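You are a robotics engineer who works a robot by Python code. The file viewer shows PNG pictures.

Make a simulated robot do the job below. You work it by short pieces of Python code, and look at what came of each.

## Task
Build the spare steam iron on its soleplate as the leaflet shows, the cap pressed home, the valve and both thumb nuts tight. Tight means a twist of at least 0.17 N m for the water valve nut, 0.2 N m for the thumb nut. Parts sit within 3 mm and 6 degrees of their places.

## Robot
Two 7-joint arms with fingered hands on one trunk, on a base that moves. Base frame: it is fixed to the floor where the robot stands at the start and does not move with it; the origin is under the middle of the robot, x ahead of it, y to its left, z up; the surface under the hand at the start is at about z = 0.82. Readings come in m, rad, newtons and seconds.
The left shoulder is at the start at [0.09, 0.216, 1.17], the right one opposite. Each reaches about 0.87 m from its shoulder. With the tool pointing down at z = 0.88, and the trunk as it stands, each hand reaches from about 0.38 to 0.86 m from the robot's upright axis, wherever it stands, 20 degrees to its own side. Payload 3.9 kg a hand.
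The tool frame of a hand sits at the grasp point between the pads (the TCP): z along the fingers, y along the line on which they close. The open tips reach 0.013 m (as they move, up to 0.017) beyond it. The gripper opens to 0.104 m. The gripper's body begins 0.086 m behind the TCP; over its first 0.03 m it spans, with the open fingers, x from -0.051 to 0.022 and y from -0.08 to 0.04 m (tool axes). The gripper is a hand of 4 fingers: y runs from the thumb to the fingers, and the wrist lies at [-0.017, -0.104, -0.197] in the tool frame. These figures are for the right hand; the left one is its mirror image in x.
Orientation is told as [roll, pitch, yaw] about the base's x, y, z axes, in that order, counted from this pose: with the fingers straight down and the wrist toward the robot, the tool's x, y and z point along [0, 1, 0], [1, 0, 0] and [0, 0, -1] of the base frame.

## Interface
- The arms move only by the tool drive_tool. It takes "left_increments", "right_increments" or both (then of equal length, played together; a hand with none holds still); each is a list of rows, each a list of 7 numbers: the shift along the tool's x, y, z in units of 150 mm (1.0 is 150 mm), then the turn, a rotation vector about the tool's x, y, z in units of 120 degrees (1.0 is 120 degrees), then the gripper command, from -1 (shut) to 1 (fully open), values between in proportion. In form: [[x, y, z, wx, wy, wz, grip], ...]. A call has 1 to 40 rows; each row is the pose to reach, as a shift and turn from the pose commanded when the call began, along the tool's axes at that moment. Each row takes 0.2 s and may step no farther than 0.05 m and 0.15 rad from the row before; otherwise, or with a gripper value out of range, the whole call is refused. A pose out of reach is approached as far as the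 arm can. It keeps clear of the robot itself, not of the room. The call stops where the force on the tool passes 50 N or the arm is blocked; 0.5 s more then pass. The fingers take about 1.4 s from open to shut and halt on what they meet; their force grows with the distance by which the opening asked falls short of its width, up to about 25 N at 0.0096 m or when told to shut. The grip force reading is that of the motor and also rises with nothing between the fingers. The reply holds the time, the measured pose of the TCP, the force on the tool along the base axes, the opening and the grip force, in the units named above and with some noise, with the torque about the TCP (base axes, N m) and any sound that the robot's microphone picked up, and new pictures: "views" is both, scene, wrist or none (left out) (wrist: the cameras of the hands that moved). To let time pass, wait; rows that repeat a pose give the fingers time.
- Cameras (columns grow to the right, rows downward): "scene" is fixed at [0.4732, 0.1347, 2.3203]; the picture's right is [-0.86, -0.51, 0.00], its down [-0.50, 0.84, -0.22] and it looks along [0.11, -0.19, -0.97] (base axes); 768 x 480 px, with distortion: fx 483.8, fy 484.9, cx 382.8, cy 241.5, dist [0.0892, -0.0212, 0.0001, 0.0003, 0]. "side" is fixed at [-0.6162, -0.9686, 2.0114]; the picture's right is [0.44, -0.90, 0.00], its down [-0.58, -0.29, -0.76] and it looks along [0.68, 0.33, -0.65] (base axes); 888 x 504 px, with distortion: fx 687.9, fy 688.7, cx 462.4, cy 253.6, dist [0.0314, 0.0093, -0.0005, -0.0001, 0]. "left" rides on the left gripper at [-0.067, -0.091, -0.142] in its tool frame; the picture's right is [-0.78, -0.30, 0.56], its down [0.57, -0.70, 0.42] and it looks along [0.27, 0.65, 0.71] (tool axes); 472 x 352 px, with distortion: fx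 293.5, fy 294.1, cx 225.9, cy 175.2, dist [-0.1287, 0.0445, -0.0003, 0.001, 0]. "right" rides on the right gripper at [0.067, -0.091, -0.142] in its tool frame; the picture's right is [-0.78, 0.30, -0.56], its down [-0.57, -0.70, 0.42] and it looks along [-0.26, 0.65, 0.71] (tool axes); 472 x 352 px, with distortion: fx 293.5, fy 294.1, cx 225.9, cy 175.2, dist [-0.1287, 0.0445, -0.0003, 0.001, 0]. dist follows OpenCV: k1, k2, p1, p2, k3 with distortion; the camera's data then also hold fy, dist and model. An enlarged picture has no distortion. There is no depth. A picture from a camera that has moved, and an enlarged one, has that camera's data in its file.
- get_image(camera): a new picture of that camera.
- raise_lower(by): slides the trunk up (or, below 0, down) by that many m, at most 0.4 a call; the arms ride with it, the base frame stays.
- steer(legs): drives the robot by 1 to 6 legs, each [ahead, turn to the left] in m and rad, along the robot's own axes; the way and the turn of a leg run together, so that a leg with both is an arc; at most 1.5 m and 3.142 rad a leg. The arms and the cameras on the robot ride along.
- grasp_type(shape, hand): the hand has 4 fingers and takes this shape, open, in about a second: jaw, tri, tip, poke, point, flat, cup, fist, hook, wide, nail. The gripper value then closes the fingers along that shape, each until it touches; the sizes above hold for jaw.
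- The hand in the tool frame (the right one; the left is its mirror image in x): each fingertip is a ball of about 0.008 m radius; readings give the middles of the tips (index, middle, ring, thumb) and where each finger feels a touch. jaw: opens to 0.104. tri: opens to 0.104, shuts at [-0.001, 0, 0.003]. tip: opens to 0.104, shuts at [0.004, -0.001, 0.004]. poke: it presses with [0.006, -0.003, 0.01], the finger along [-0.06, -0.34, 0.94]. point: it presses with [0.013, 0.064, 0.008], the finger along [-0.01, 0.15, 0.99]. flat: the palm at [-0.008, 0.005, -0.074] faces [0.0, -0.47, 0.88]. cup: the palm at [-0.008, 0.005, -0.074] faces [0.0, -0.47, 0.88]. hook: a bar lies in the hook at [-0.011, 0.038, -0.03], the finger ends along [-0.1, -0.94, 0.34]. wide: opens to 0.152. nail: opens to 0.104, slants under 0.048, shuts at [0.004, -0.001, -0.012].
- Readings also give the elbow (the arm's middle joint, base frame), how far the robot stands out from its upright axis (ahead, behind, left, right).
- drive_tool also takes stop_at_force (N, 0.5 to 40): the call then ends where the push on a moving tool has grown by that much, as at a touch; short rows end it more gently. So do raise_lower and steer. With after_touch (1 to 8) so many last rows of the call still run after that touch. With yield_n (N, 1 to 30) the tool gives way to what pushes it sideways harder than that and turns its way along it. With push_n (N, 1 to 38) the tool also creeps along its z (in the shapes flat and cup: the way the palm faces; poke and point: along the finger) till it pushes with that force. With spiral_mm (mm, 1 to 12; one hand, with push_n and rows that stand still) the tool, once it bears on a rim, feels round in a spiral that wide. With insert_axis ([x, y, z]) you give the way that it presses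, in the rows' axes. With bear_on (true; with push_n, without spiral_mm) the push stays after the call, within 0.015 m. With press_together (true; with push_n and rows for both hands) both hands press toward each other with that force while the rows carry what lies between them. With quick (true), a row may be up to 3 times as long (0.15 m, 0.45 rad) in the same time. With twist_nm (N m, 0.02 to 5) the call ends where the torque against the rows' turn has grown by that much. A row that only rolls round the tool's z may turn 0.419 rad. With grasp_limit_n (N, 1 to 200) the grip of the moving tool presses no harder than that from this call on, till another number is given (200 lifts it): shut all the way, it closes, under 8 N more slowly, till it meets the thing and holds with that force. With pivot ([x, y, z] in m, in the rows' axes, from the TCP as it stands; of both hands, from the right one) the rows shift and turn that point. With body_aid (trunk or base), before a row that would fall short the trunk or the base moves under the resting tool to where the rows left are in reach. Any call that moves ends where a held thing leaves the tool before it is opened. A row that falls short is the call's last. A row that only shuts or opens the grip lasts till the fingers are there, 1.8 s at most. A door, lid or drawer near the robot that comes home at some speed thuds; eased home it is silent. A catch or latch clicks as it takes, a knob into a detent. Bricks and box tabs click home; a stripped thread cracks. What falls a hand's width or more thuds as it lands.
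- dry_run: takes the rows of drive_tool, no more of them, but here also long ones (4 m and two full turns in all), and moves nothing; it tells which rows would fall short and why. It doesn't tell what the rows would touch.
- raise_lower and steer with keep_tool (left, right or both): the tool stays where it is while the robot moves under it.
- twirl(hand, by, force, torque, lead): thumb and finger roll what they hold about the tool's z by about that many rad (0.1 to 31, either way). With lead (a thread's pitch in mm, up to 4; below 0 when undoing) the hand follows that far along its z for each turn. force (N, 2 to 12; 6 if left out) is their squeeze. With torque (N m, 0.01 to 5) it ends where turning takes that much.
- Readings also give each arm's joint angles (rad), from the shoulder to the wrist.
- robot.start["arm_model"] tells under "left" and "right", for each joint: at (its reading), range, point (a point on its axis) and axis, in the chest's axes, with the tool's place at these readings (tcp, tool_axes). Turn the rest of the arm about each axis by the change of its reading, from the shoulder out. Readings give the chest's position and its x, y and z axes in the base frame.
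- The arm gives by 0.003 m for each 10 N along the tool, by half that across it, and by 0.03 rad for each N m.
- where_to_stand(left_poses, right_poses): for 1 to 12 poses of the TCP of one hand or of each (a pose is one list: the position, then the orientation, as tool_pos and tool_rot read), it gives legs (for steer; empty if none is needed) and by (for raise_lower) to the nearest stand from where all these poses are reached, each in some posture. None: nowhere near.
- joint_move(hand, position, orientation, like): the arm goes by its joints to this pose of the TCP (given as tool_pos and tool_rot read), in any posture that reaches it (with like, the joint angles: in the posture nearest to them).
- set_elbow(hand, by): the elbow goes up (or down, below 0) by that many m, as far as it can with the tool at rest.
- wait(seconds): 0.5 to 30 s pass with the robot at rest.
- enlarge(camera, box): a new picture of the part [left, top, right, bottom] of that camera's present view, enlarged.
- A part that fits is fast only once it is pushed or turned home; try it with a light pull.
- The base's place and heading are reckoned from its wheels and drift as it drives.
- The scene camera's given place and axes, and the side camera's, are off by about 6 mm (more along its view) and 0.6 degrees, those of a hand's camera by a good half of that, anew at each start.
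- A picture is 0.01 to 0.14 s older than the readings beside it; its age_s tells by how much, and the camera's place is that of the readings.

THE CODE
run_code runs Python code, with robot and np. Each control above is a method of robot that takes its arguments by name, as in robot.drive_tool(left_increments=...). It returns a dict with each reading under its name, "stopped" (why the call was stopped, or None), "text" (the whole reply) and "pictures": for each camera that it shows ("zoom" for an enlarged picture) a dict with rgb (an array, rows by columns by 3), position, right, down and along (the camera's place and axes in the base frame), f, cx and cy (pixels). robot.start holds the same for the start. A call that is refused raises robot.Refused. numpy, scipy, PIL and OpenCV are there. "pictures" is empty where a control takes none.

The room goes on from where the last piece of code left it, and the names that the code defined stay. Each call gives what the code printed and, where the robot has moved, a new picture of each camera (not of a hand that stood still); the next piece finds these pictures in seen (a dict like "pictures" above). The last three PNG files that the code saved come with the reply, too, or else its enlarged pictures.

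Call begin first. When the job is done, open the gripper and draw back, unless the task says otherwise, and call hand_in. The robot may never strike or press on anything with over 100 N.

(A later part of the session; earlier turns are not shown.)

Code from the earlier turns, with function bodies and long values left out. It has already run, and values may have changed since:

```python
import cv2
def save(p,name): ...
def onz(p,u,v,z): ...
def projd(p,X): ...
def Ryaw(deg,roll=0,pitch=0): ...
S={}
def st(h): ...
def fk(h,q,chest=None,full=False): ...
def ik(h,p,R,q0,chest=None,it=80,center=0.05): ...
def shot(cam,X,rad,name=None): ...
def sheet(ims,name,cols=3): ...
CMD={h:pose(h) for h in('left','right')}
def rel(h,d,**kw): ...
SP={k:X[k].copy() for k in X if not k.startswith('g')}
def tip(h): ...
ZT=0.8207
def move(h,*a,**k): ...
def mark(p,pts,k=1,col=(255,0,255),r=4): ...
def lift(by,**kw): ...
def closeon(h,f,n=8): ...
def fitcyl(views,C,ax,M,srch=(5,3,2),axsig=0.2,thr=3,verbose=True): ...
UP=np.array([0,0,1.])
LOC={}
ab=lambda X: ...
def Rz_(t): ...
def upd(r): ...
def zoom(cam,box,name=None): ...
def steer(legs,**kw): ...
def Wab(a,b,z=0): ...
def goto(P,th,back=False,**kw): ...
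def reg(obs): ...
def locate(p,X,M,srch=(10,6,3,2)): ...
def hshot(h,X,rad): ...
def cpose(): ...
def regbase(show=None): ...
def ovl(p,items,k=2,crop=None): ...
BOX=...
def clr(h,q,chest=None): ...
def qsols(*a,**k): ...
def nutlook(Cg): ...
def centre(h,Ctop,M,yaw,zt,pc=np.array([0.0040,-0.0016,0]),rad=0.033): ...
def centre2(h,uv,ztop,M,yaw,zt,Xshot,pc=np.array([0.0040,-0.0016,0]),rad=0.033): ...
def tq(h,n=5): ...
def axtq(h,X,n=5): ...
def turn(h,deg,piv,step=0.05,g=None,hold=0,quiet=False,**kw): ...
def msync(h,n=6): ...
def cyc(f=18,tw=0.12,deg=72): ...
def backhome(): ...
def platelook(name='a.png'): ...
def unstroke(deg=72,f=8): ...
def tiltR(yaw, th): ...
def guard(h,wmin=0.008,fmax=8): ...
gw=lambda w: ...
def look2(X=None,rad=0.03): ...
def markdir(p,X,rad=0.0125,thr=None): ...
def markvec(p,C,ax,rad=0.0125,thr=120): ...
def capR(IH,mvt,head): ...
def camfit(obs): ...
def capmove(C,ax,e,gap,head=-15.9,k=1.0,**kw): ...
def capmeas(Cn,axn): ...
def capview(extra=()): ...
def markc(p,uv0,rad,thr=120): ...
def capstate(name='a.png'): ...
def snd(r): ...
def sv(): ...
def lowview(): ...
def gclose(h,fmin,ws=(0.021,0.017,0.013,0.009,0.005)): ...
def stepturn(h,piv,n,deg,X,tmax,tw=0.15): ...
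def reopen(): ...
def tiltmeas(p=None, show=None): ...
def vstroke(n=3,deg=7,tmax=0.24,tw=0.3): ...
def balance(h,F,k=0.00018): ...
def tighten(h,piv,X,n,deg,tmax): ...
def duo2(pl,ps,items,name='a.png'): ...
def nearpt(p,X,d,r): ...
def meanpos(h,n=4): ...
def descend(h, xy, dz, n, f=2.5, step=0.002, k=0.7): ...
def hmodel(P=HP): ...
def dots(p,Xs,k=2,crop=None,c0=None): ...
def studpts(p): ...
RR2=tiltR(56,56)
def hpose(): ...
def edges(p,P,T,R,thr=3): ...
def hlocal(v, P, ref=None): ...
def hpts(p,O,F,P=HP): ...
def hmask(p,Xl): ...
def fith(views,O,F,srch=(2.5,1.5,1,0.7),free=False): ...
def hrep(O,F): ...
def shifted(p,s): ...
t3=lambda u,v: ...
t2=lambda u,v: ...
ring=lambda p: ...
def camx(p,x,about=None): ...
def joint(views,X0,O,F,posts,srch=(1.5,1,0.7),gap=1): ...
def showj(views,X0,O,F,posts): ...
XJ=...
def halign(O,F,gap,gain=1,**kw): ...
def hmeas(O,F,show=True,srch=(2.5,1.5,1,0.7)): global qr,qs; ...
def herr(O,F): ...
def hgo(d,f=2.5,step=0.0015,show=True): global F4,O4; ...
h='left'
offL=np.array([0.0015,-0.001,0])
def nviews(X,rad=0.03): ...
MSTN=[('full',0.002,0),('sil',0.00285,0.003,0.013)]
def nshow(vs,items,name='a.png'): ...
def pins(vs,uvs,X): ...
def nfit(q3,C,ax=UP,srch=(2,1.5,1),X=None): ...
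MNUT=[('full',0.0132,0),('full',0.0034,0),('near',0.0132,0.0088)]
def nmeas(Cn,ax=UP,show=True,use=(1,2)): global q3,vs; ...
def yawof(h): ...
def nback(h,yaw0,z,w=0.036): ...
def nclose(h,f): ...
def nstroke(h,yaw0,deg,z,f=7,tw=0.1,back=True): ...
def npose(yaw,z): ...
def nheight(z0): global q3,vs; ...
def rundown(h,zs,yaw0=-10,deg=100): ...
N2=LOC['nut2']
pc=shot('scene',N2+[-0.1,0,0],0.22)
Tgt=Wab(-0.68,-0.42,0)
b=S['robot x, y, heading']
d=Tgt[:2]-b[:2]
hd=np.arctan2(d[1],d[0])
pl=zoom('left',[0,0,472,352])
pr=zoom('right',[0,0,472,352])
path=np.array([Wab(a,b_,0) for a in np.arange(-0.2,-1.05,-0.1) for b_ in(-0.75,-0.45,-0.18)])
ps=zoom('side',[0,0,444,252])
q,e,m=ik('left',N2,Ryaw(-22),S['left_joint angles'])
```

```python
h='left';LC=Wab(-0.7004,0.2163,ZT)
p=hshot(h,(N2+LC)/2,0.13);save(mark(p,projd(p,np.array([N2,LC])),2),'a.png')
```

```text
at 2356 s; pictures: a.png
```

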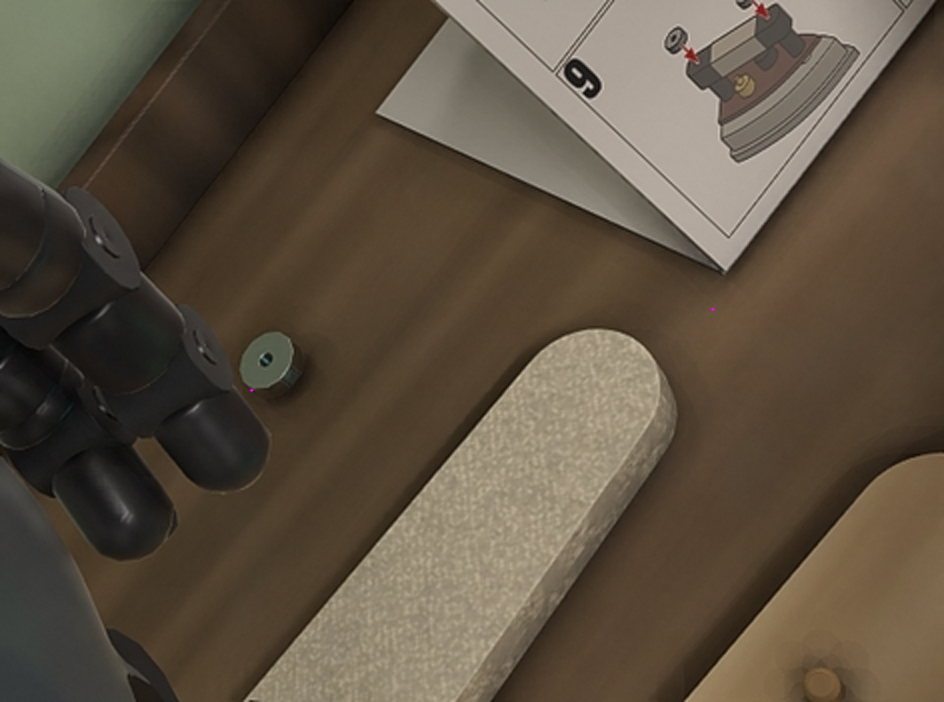

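```python
reg([(p,(266,360),N2)])
print(ab(onz(hshot(h,(N2+LC)/2,0.13),*t2(726,272),ZT)))
Rg=Ryaw(-35)
move(h,np.r_[N2[:2],0.95]-Rg@offL,Rg,g=gw(0.037),via=[(np.r_[N2[:2]+[-0.03,0.02],1.03],Rg)],step=0.03,check=True);msync(h,2);print(clr(h,S['left_joint angles']))
p=hshot(h,N2,0.05);X=locate(p,N2,MNUT,srch=(6,4,3,2));print((X-N2)*1000)
move(h,np.r_[X[:2],0.856]-Rg@offL,Rg,step=0.012,check=True,stop_at_force=4);msync(h,2);print(clr(h,S['left_joint angles']))
p2=hshot(h,X,0.04);X2=locate(p2,X,MNUT,srch=(4,3,2,1.5));print(X2,(X2-X)*1000,'in tool',(CMD[h][1].T@(X2-CMD[h][0])*1000).round(2))
sheet([ovl(p,[(X,UP,MNUT)],2),ovl(p2,[(X2,UP,MNUT)],2)],'a.png',2)
```

```text
dth deg 0.00 d mm [ 0.2 14.3  0. ] res [0.]
[-0.6867  0.2204]
msync [0.9226 0.5981 0.9498] [ -0.06   0.17 -35.07]
{'board': 0.72, 'studs': 0.809, 'table': 0.225, 'leaflet': 0.055, 'rail': 0.238, 'wall': 0.156, 'pegs': 0.198, 'flat': 0.186}
[1.6731 0.3837 0.    ]
msync [0.9188 0.6004 0.8565] [  0.29  -0.06 -35.07]
{'board': 0.71, 'studs': 0.797, 'table': 0.143, 'leaflet': 0.054, 'rail': 0.176, 'wall': 0.16, 'pegs': 0.153, 'flat': 0.111}
[0.9201 0.6019 0.8334] [-0.879   0.6952  0.    ] in tool [ 1.9   0.15 23.11]
at 2364 s; pictures: scene, left, side, a.png
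```

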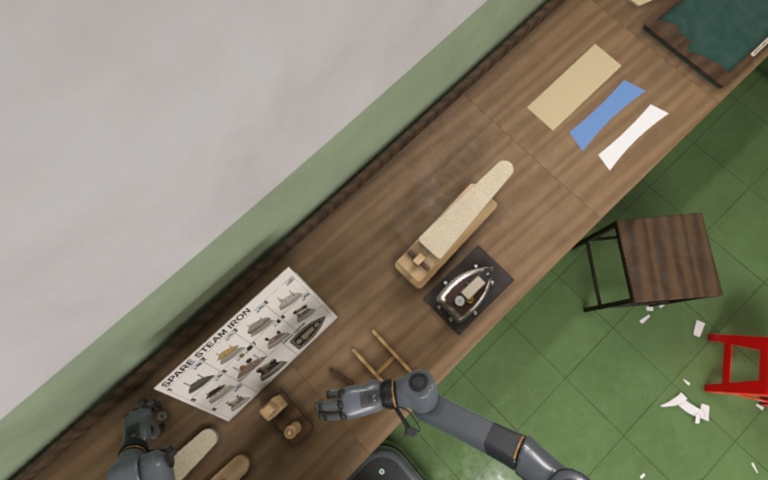

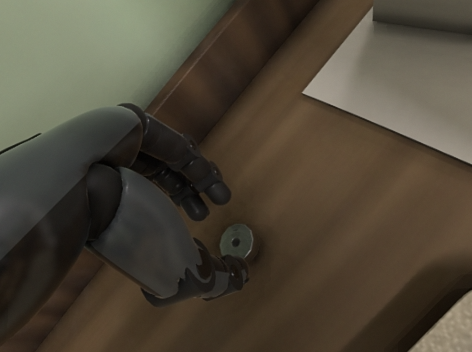

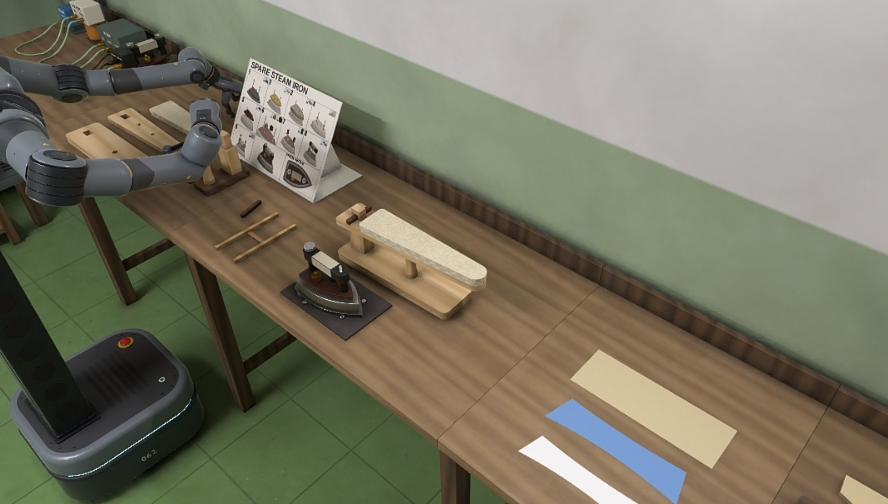

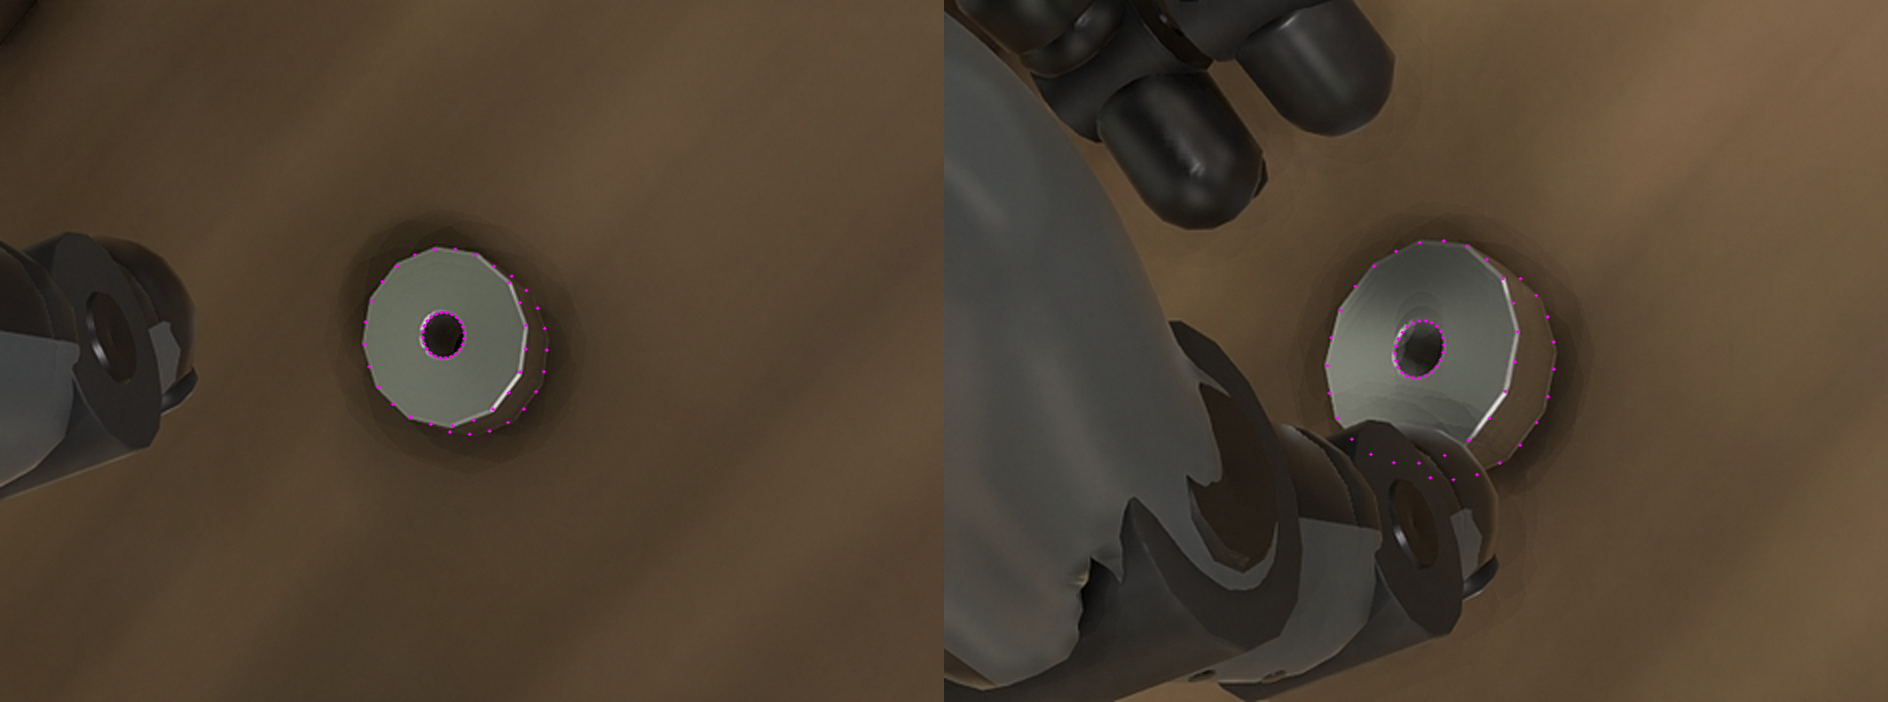

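```python
offL=np.array([0.0015,-0.0003,0])
r=move(h,np.r_[X2[:2],0.829]-Rg@offL,Rg,step=0.002,stop_at_force=2);st(h);tip(h)
assert r['stopped'] and S['left_tool_pos'][2]<0.836
closeon(h,4);closeon(h,8,n=3);msync(h,2)
z0=CMD[h][0][2];rel(h,[0,0,0.02],step=0.005);upd(robot.wait(seconds=2));msync(h,2);tip(h)
Xn=X2+[0,0,CMD[h][0][2]-z0];p=hshot(h,Xn,0.04);C,ax=fitcyl([p],Xn,UP,MNUT,srch=(3,2,1.5,1));print(CMD[h][1].T@(C-CMD[h][0])*1000)
save(ovl(p,[(C,ax,MNUT)],2),'a.png')
```

```text
STOPPED stopped in row 14 (left hand): the force on the tool changed by as much as was asked; the commanded pose now lies on the row's line, as far along as the tool got
left pos [0.9186 0.5998 0.8317] rpy [ -0.23   0.06 -35.07] F [0.1, -0.6, 1.2] T [-0.01, -0.01, 0.03] w 0.0368 gf 0.2 stop stopped in row 14 (left hand): the force on the tool changed by as much as was asked; the commanded pose now lies on the row's line, as far along as the tool got
 tips [[-0.0093, 0.0259, 0.0039], [0.0114, 0.0267, 0.0035], [0.0295, -0.0071, -0.0543], [-0.0011, -0.0268, 0.003]] touch [[-0.0141, 0.0268, 0.0131], None, None, None]
left pos [0.9188 0.6    0.8322] rpy [ -0.23   0.06 -35.07] F [-0.3, 0.2, 2.4] T [0.02, 0.01, -0.02] w 0.0159 gf 3.0 stop None
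 tips [[-0.0086, 0.0137, 0.0047], [0.0111, 0.0159, 0.0046], [0.0301, -0.0059, -0.0588], [-0.0002, -0.0206, 0.0026]] touch [[-0.0067, 0.0099, 0.0067], [0.0095, 0.0097, 0.004], None, [0.001, -0.016, 0.0054]]
left pos [0.9186 0.601  0.8341] rpy [ -0.23  -0.06 -35.07] F [0.5, -0.5, 1.9] T [-0.03, -0.03, 0.0] w 0.0141 gf 8.4 stop None
 tips [[-0.0076, 0.0135, 0.005], [0.011, 0.015, 0.0039], [0.0302, -0.0054, -0.0639], [-0.0001, -0.0197, 0.0029]] touch [[-0.0068, 0.0102, 0.0068], [0.0099, 0.0088, 0.0043], None, [0.0013, -0.0138, 0.0026]]
msync [0.9185 0.6009 0.8341] [ -0.23  -0.06 -35.07]
msync [0.9195 0.6014 0.8528] [ -0.23   0.06 -35.07]
 tips [[-0.0076, 0.0135, 0.005], [0.0107, 0.0149, 0.0042], [0.0302, -0.0054, -0.0639], [-0.0001, -0.0197, 0.0029]] touch [[-0.0058, 0.009, 0.0053], [0.0089, 0.0089, 0.0034], None, [0.0008, -0.0142, 0.0033]]
fit C [0.9267 0.6038 0.8442] tilt xy deg [-0.2  2.5] med res px 0.38
[6.1027 4.4827 8.6079]
at 2376 s; pictures: scene, left, side, a.png
```

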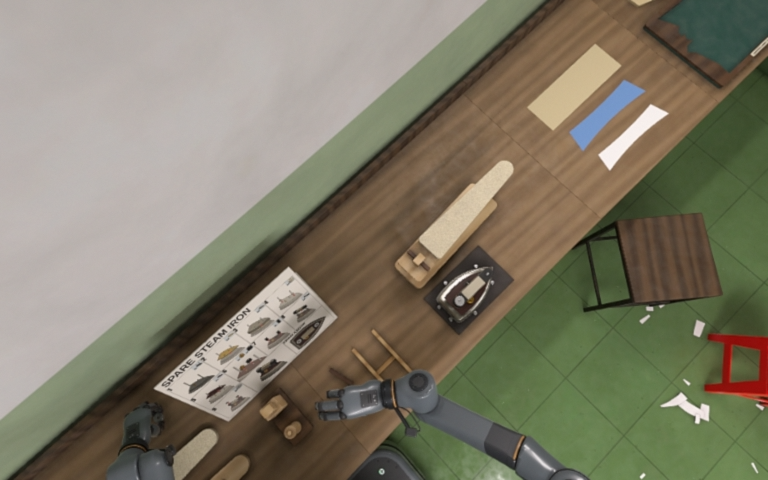

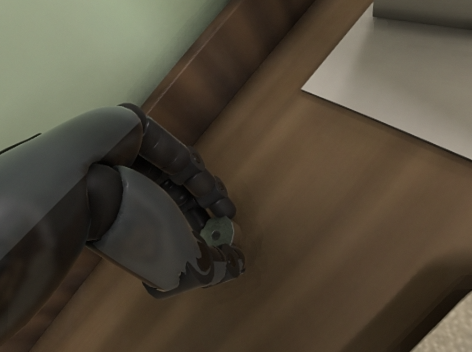

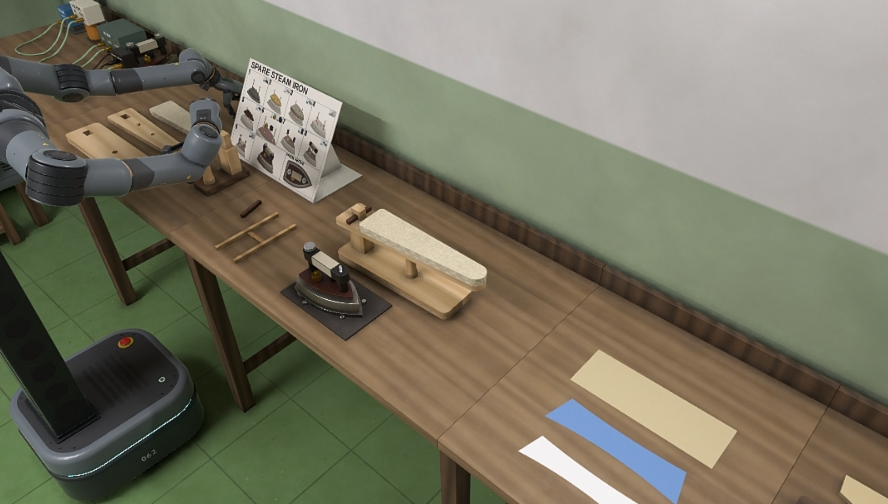

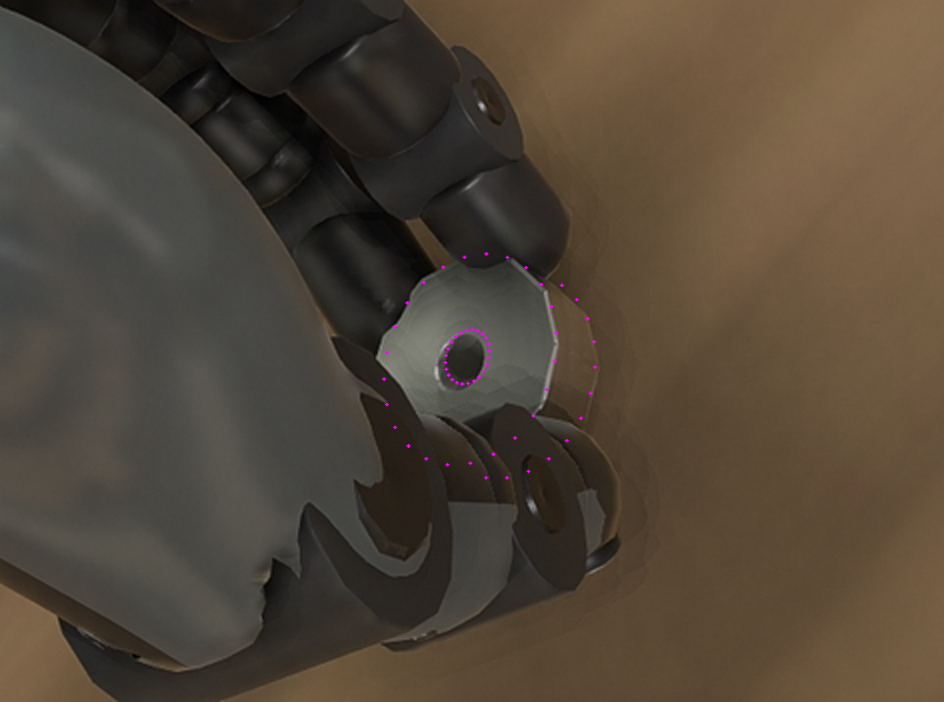

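```python
def holeuv(p0=None):
    q=zoom('left',[176,200,256,260]);return q
a=holeuv()
for d in([0.02,0,0],[-0.02,0,0.01],[0,0,-0.01]):rel(h,d,step=0.02)
upd(robot.wait(seconds=10));tip(h);st(h);b=holeuv()
g=lambda p:cv2.cvtColor(p['rgb'],cv2.COLOR_RGB2GRAY).astype(np.float32)[100:260,150:330]
print(cv2.phaseCorrelate(g(a),g(b)))
sheet([cv2.resize(a['rgb'],None,fx=2,fy=2),cv2.resize(b['rgb'],None,fx=2,fy=2)],'a.png',2)
```

```text
tips [[-0.0076, 0.0135, 0.005], [0.0107, 0.0149, 0.0042], [0.0302, -0.0054, -0.0639], [-0.0001, -0.0197, 0.0029]] touch [[-0.0044, 0.0092, 0.0046], [0.0103, 0.0088, 0.0043], None, [0.0016, -0.0138, 0.0032]]
left pos [0.918  0.5999 0.8529] rpy [ -0.23   0.06 -35.07] F [-0.5, 0.9, -1.1] T [0.02, 0.0, 0.02] w 0.0138 gf 7.9 stop None
((-1.1281153219571394, 0.40033920832964043), 1.0129610612657336)
at 2388 s; pictures: scene, side, a.png
```

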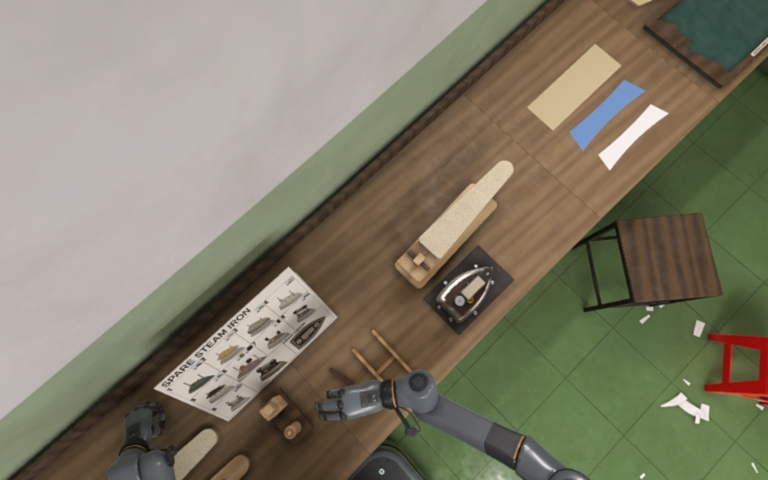

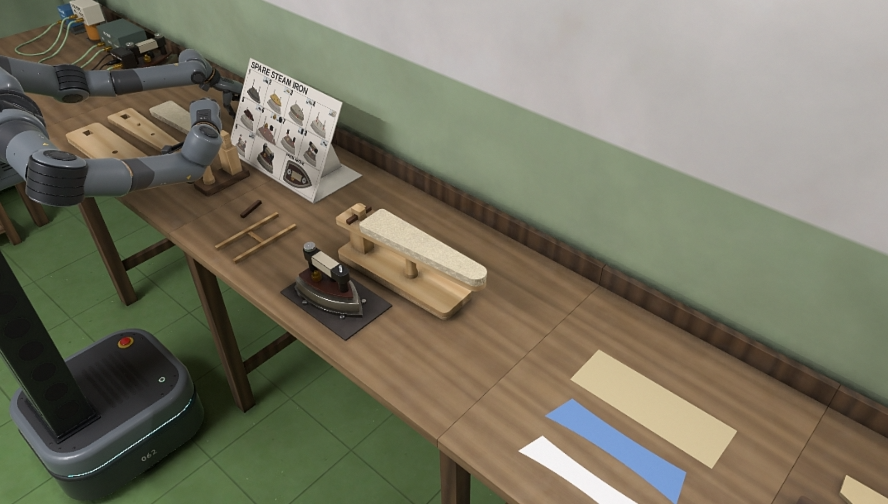

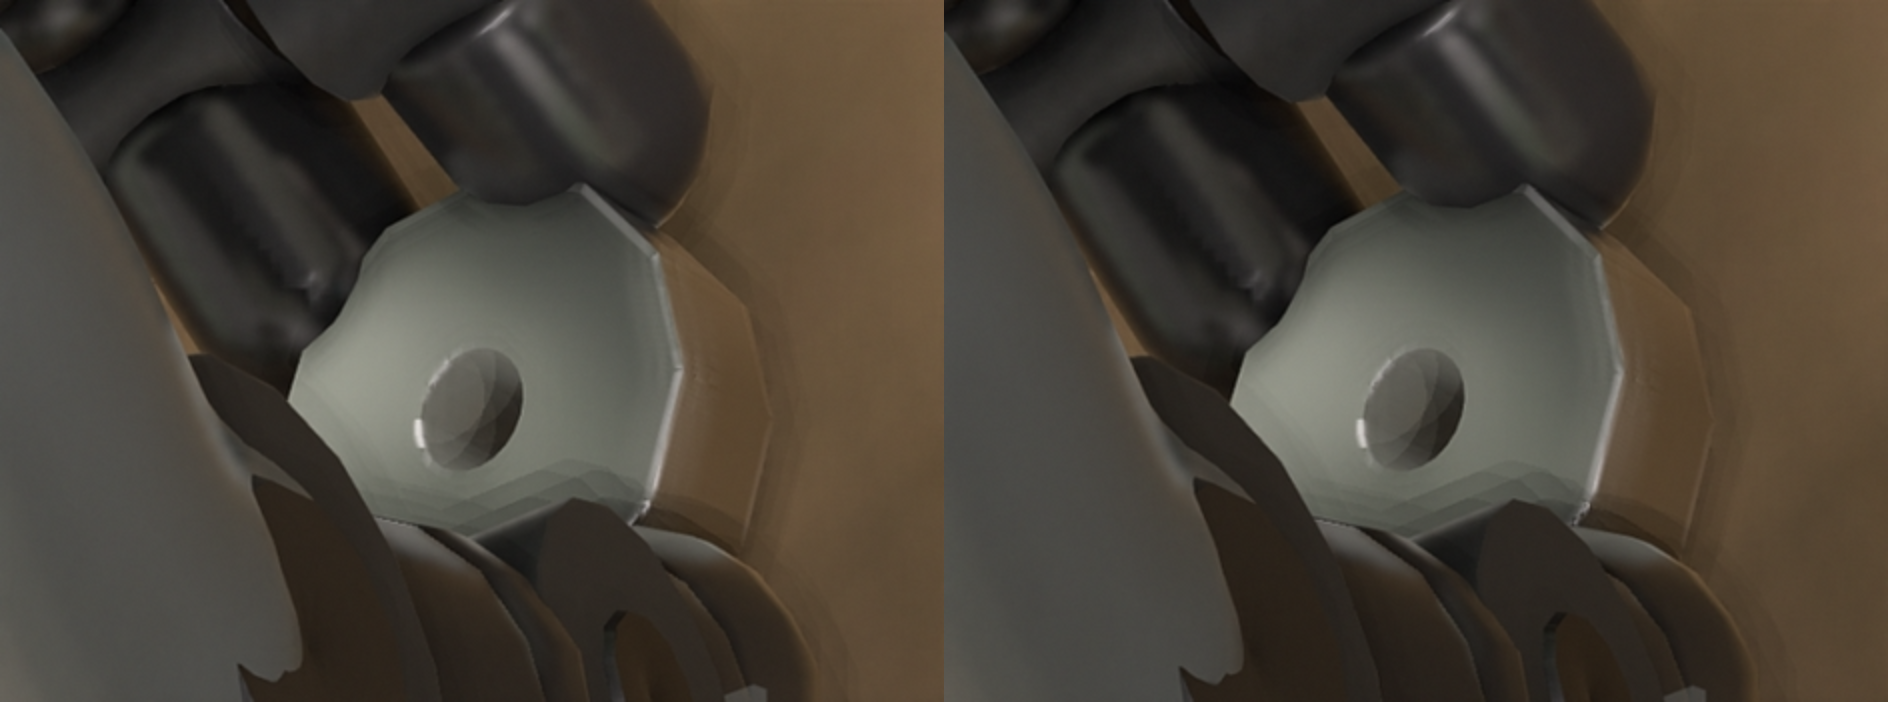

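```python
rel(h,[-0.02,0.01,0.17],step=0.02)
b=S['robot x, y, heading'];Q=Rz_(b[2]);Pk=np.r_[b[:2],0]+Q@np.array([0.45,0.36,0]);Pk[2]=1.10
move(h,Pk,Ryaw(-20),step=0.025,check=True);tip(h);st(h)
for hh in('left','right'):
    p_,R_,pts,_=fk(hh,np.array(S[hh+'_joint angles']),None,True);print(hh,(Q.T@(pts[[1,3,5]]-np.r_[b[:2],0]).T).T.round(2))
print(S['stands out'])
```

```text
tips [[-0.0076, 0.0135, 0.005], [0.0112, 0.0156, 0.0039], [0.0302, -0.0054, -0.0639], [-0.0009, -0.0208, 0.0028]] touch [[-0.0048, 0.0087, 0.005], [0.0095, 0.009, 0.0037], None, [0.0008, -0.014, 0.0034]]
left pos [0.6811 0.8925 1.1   ] rpy [  0.23  -0.29 -20.06] F [1.0, -0.5, -0.7] T [-0.01, 0.01, -0.03] w 0.0152 gf 8.1 stop None
left [[0.07 0.22 1.24]
 [0.1  0.44 1.05]
 [0.34 0.38 1.3 ]]
right [[ 0.05 -0.22  1.25]
 [ 0.03 -0.51  1.27]
 [ 0.35 -0.43  1.17]]
[0.507, 0.235, 0.516, 0.573]
at 2395 s; pictures: scene, left, side
```

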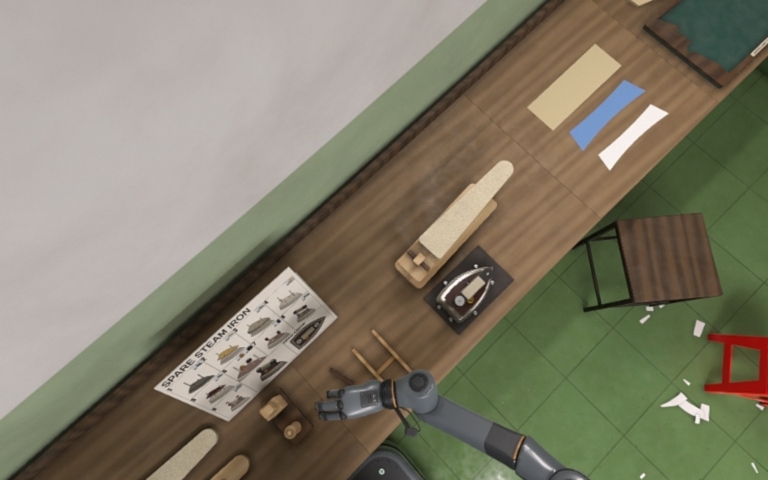

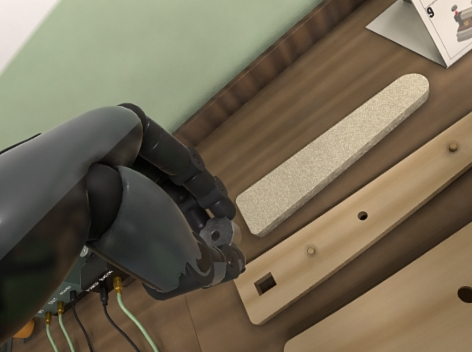

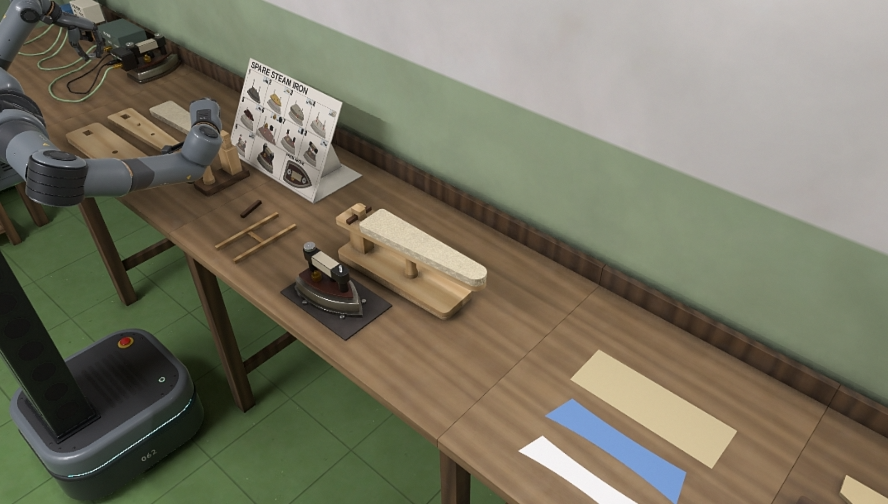

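```python
def chestat(a,b_,z=1.245):
    P=Wab(a,b_,z);return (P,Rz_(np.radians(-15.9)))
for a,b_ in[(0.044,-0.5),(0.10,-0.5),(0.15,-0.5),(0.10,-0.54),(0.15,-0.54)]:
    o=[]
    for k in'RF':
        for yaw in(12,-30,-110):
            q,e,m=ik('left',np.r_[SP[k][:2],0.957],Ryaw(yaw),[0.5,0.57,-0.88,2.18,0.21,-1.62,1.07],chestat(a,b_));o.append(round(float(m),2) if e<0.001 else None)
    print(a,b_,o)
lift(0.08);tip(h)
```

```text
0.044 -0.5 [0.14, 0.29, 0.57, 0.05, 0.5, 0.7]
0.1 -0.5 [0.16, 0.22, 0.55, 0.1, 0.38, 0.62]
0.15 -0.5 [0.17, 0.18, 0.56, 0.13, 0.29, 0.57]
0.1 -0.54 [0.16, 0.35, 0.73, 0.1, 0.5, 0.79]
0.15 -0.54 [0.2, 0.31, 0.72, 0.13, 0.42, 0.75]
 tips [[-0.0076, 0.0135, 0.005], [0.0112, 0.0156, 0.0039], [0.0302, -0.0054, -0.0639], [-0.0009, -0.0208, 0.0028]] touch [[-0.0055, 0.0081, 0.0048], [0.01, 0.0086, 0.0033], None, [0.0004, -0.0139, 0.0026]]
at 2396 s; pictures: scene, right, left, side
```

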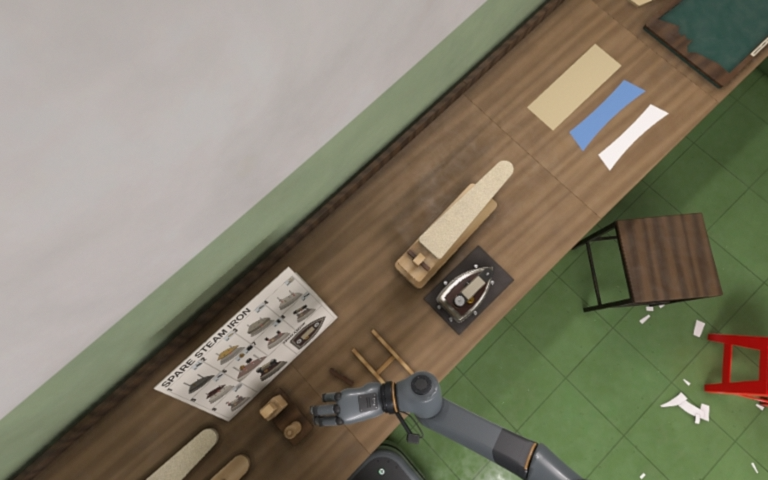

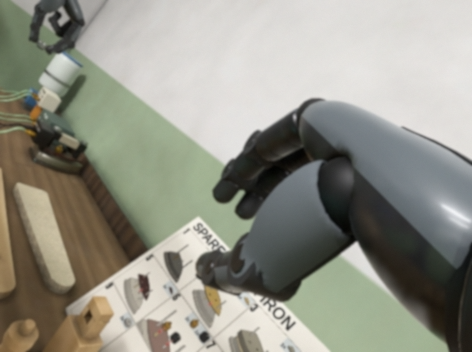

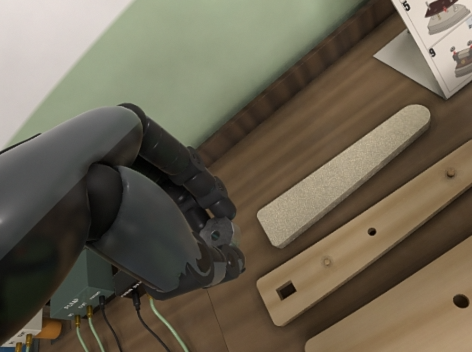

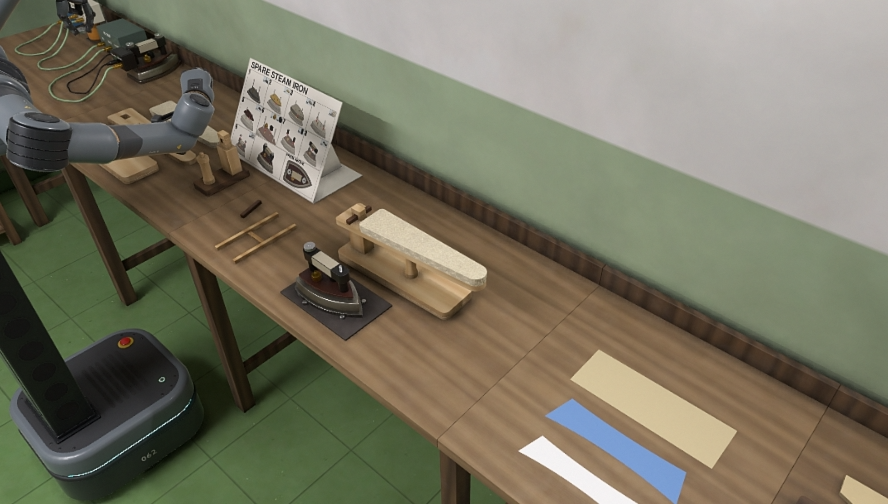

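```python
goto(Wab(0.10,-0.52,0),np.radians(-14.5));tip(h);st(h)
regbase('c.png');print(cpose(),ab(cpose()))
```

```text
legs [[ 0.    -1.665]
 [ 0.804  0.   ]
 [ 0.     1.724]]
base ab [ 0.1065 -0.4784] heading -11.18
 tips [[-0.008, 0.0118, 0.0039], [0.0115, 0.0136, 0.0042], [0.0302, -0.0054, -0.0639], [0.0001, -0.0211, 0.0026]] touch [[-0.005, 0.008, 0.0042], [0.0095, 0.0095, 0.0036], None, [0.001, -0.0141, 0.0037]]
left pos [0.3781 0.1975 1.1798] rpy [  0.06  -0.34 -13.53] F [0.4, 0.1, -2.3] T [-0.02, 0.01, 0.01] w 0.0141 gf 5.9 stop None
dth deg 1.55 d mm [ 11.5 -12.1   0. ] res [0.2 0.2]
[-0.1235 -0.0824 -0.1685] [ 0.1172 -0.4635]
at 2409 s; pictures: scene, right, left, side, c.png
```

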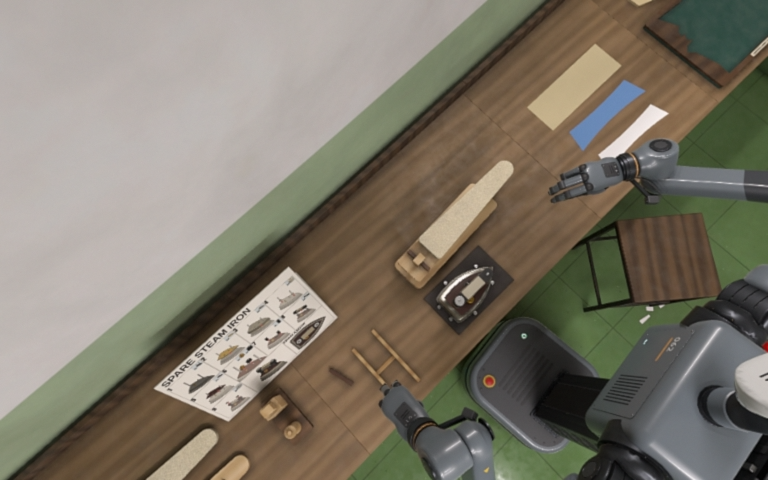

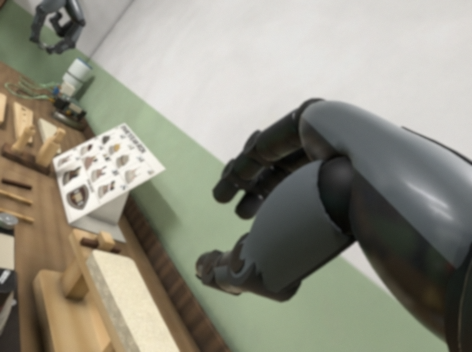

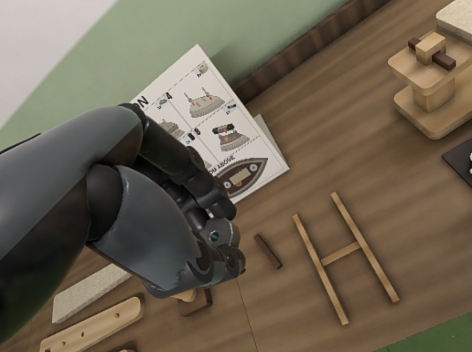

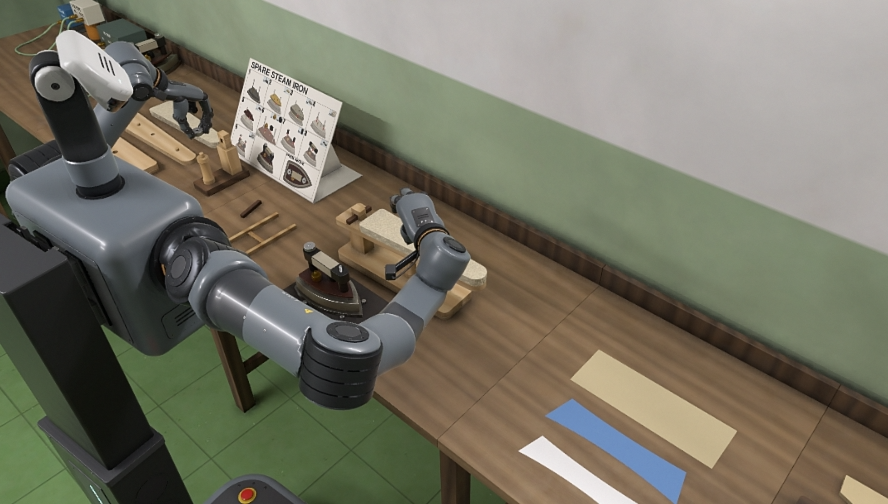

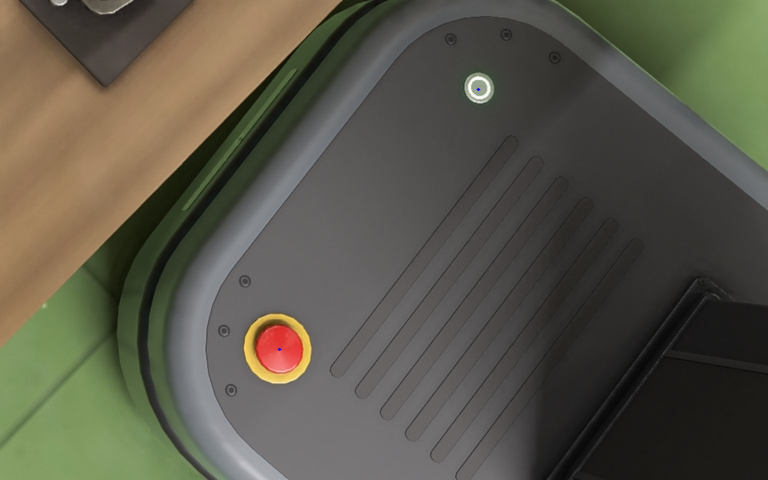

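```python
steer([[0,np.radians(-5)],[-0.055,0]]);lift(-0.08);regbase(None);print(cpose(),ab(cpose()),S['chest position']);tip(h);st(h)
c=holeuv();print(cv2.phaseCorrelate(g(a if isinstance(a,dict) else c),g(c)))
save(cv2.resize(c['rgb'],None,fx=2,fy=2),'a.png')
```

```text
base ab [ 0.1227 -0.5224] heading -14.72
dth deg 0.37 d mm [1.6 0.6 0. ] res [0. 0.]
[-0.1776 -0.0696 -0.2498] [ 0.1193 -0.519 ] [np.float64(-0.17761), np.float64(-0.06955), np.float64(1.2402)]
 tips [[-0.0072, 0.0138, 0.0053], [0.0115, 0.0136, 0.0042], [0.0302, -0.0054, -0.0639], [-0.0008, -0.0199, 0.0035]] touch [[-0.0057, 0.0079, 0.0047], [0.0094, 0.0096, 0.0041], None, [0.0008, -0.0138, 0.0024]]
left pos [0.349  0.1678 1.1003] rpy [  0.    -0.23 -16.59] F [0.3, 0.6, 0.6] T [-0.02, -0.01, -0.02] w 0.0143 gf 6.1 stop None
((0.0, 0.0), 1.0)
at 2412 s; pictures: scene, right, left, side, a.png
```

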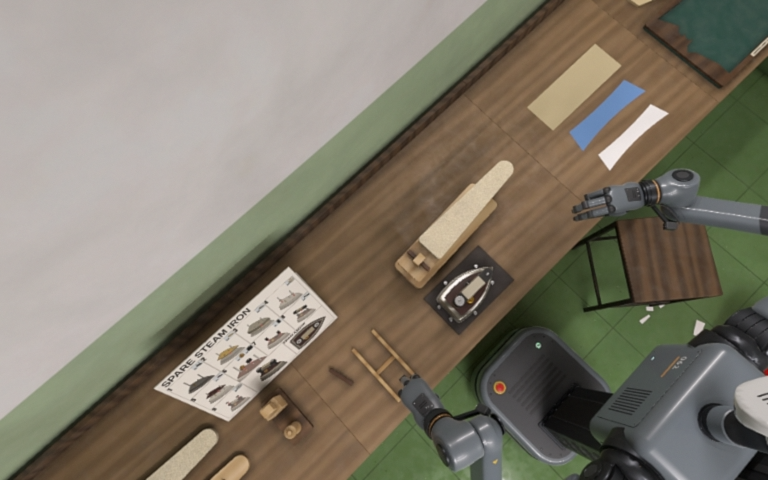

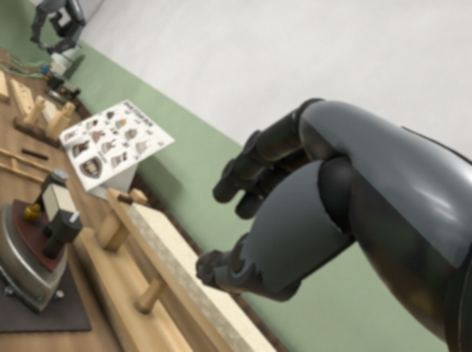

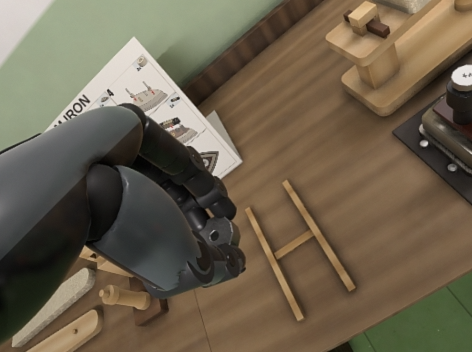

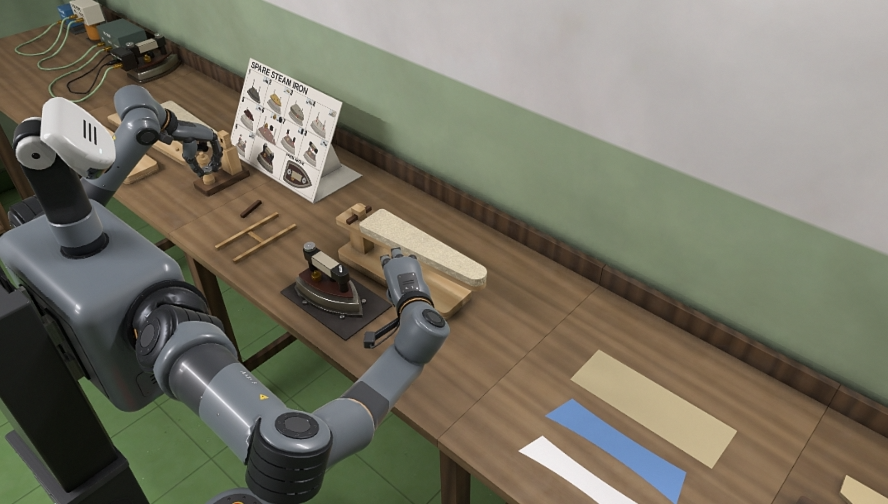

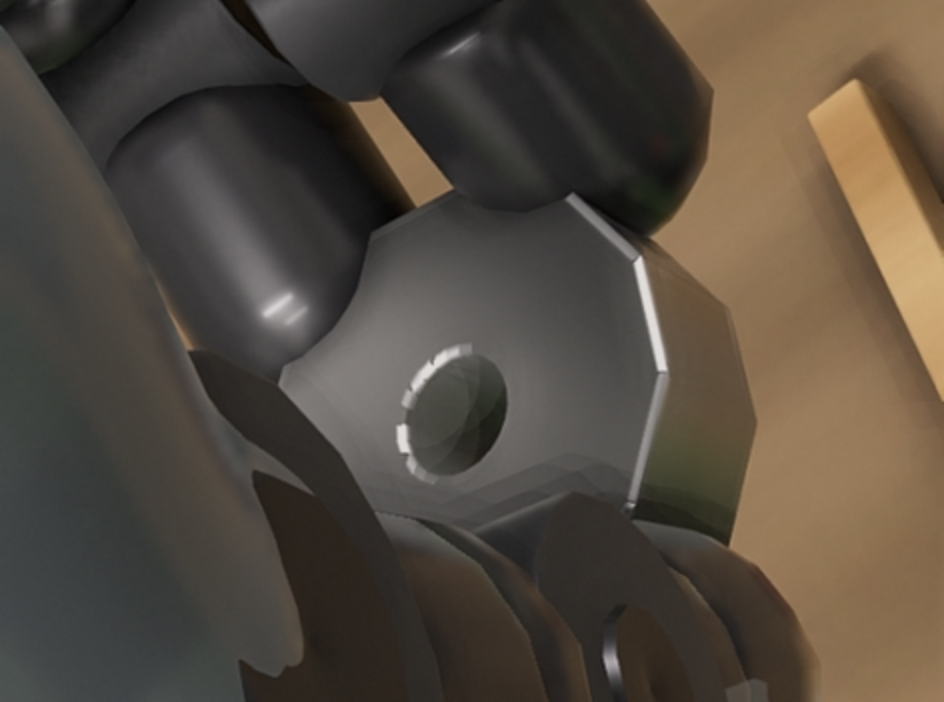

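```python
msync('right',2);PR3=Wab(0.29,0.02,0.975)
move('right',PR3,RR2,via=[(Wab(0.31,0.0,1.04),tiltR(56,56))],check=True);msync('right',2);print(clr('right',S['right_joint angles']))
h='left';msync(h,2);inh=np.array([0.002,-0.002,-0.001]);Rp=Ryaw(-20);XS=SP['F']
move(h,np.r_[XS[:2],0.995]-Rp@np.r_[inh[:2],0],Rp,via=[(Wab(-0.1,0.0,1.04),Rp),(Wab(0.08,0,1.02),Rp)],step=0.025,check=True);msync(h,2);tip(h)
XJ[2]=np.zeros(6)
Cn=CMD[h][0]+CMD[h][1]@inh
vs=nviews((Cn+XS)/2-[0,0,0.008]);nshow(vs,[(Cn,UP,MNUT),(XS,UP,MSTN)])
```

```text
msync [ 0.2081 -0.4203  1.1004] [ -0.14 -44.75  40.62]
msync [ 0.2991 -0.3778  0.9768] [ -0.17 -56.21  56.01]
{'board': 0.101, 'studs': 0.296, 'table': 0.076, 'leaflet': 0.723, 'rail': 0.458, 'wall': 0.468, 'pegs': 0.937, 'flat': 1.132}
msync [0.3502 0.1674 1.0987] [  0.    -0.23 -16.59]
msync [ 0.3247 -0.2037  0.9943] [  0.06  -0.06 -20.08]
 tips [[-0.0077, 0.0123, 0.0039], [0.0103, 0.0155, 0.004], [0.0302, -0.0054, -0.0639], [-0.0017, -0.0187, 0.003]] touch [[-0.0051, 0.0076, 0.0034], [0.0099, 0.0092, 0.0046], None, [0.0016, -0.013, 0.0026]]
at 2421 s; pictures: scene, right, left, side, a.png
```

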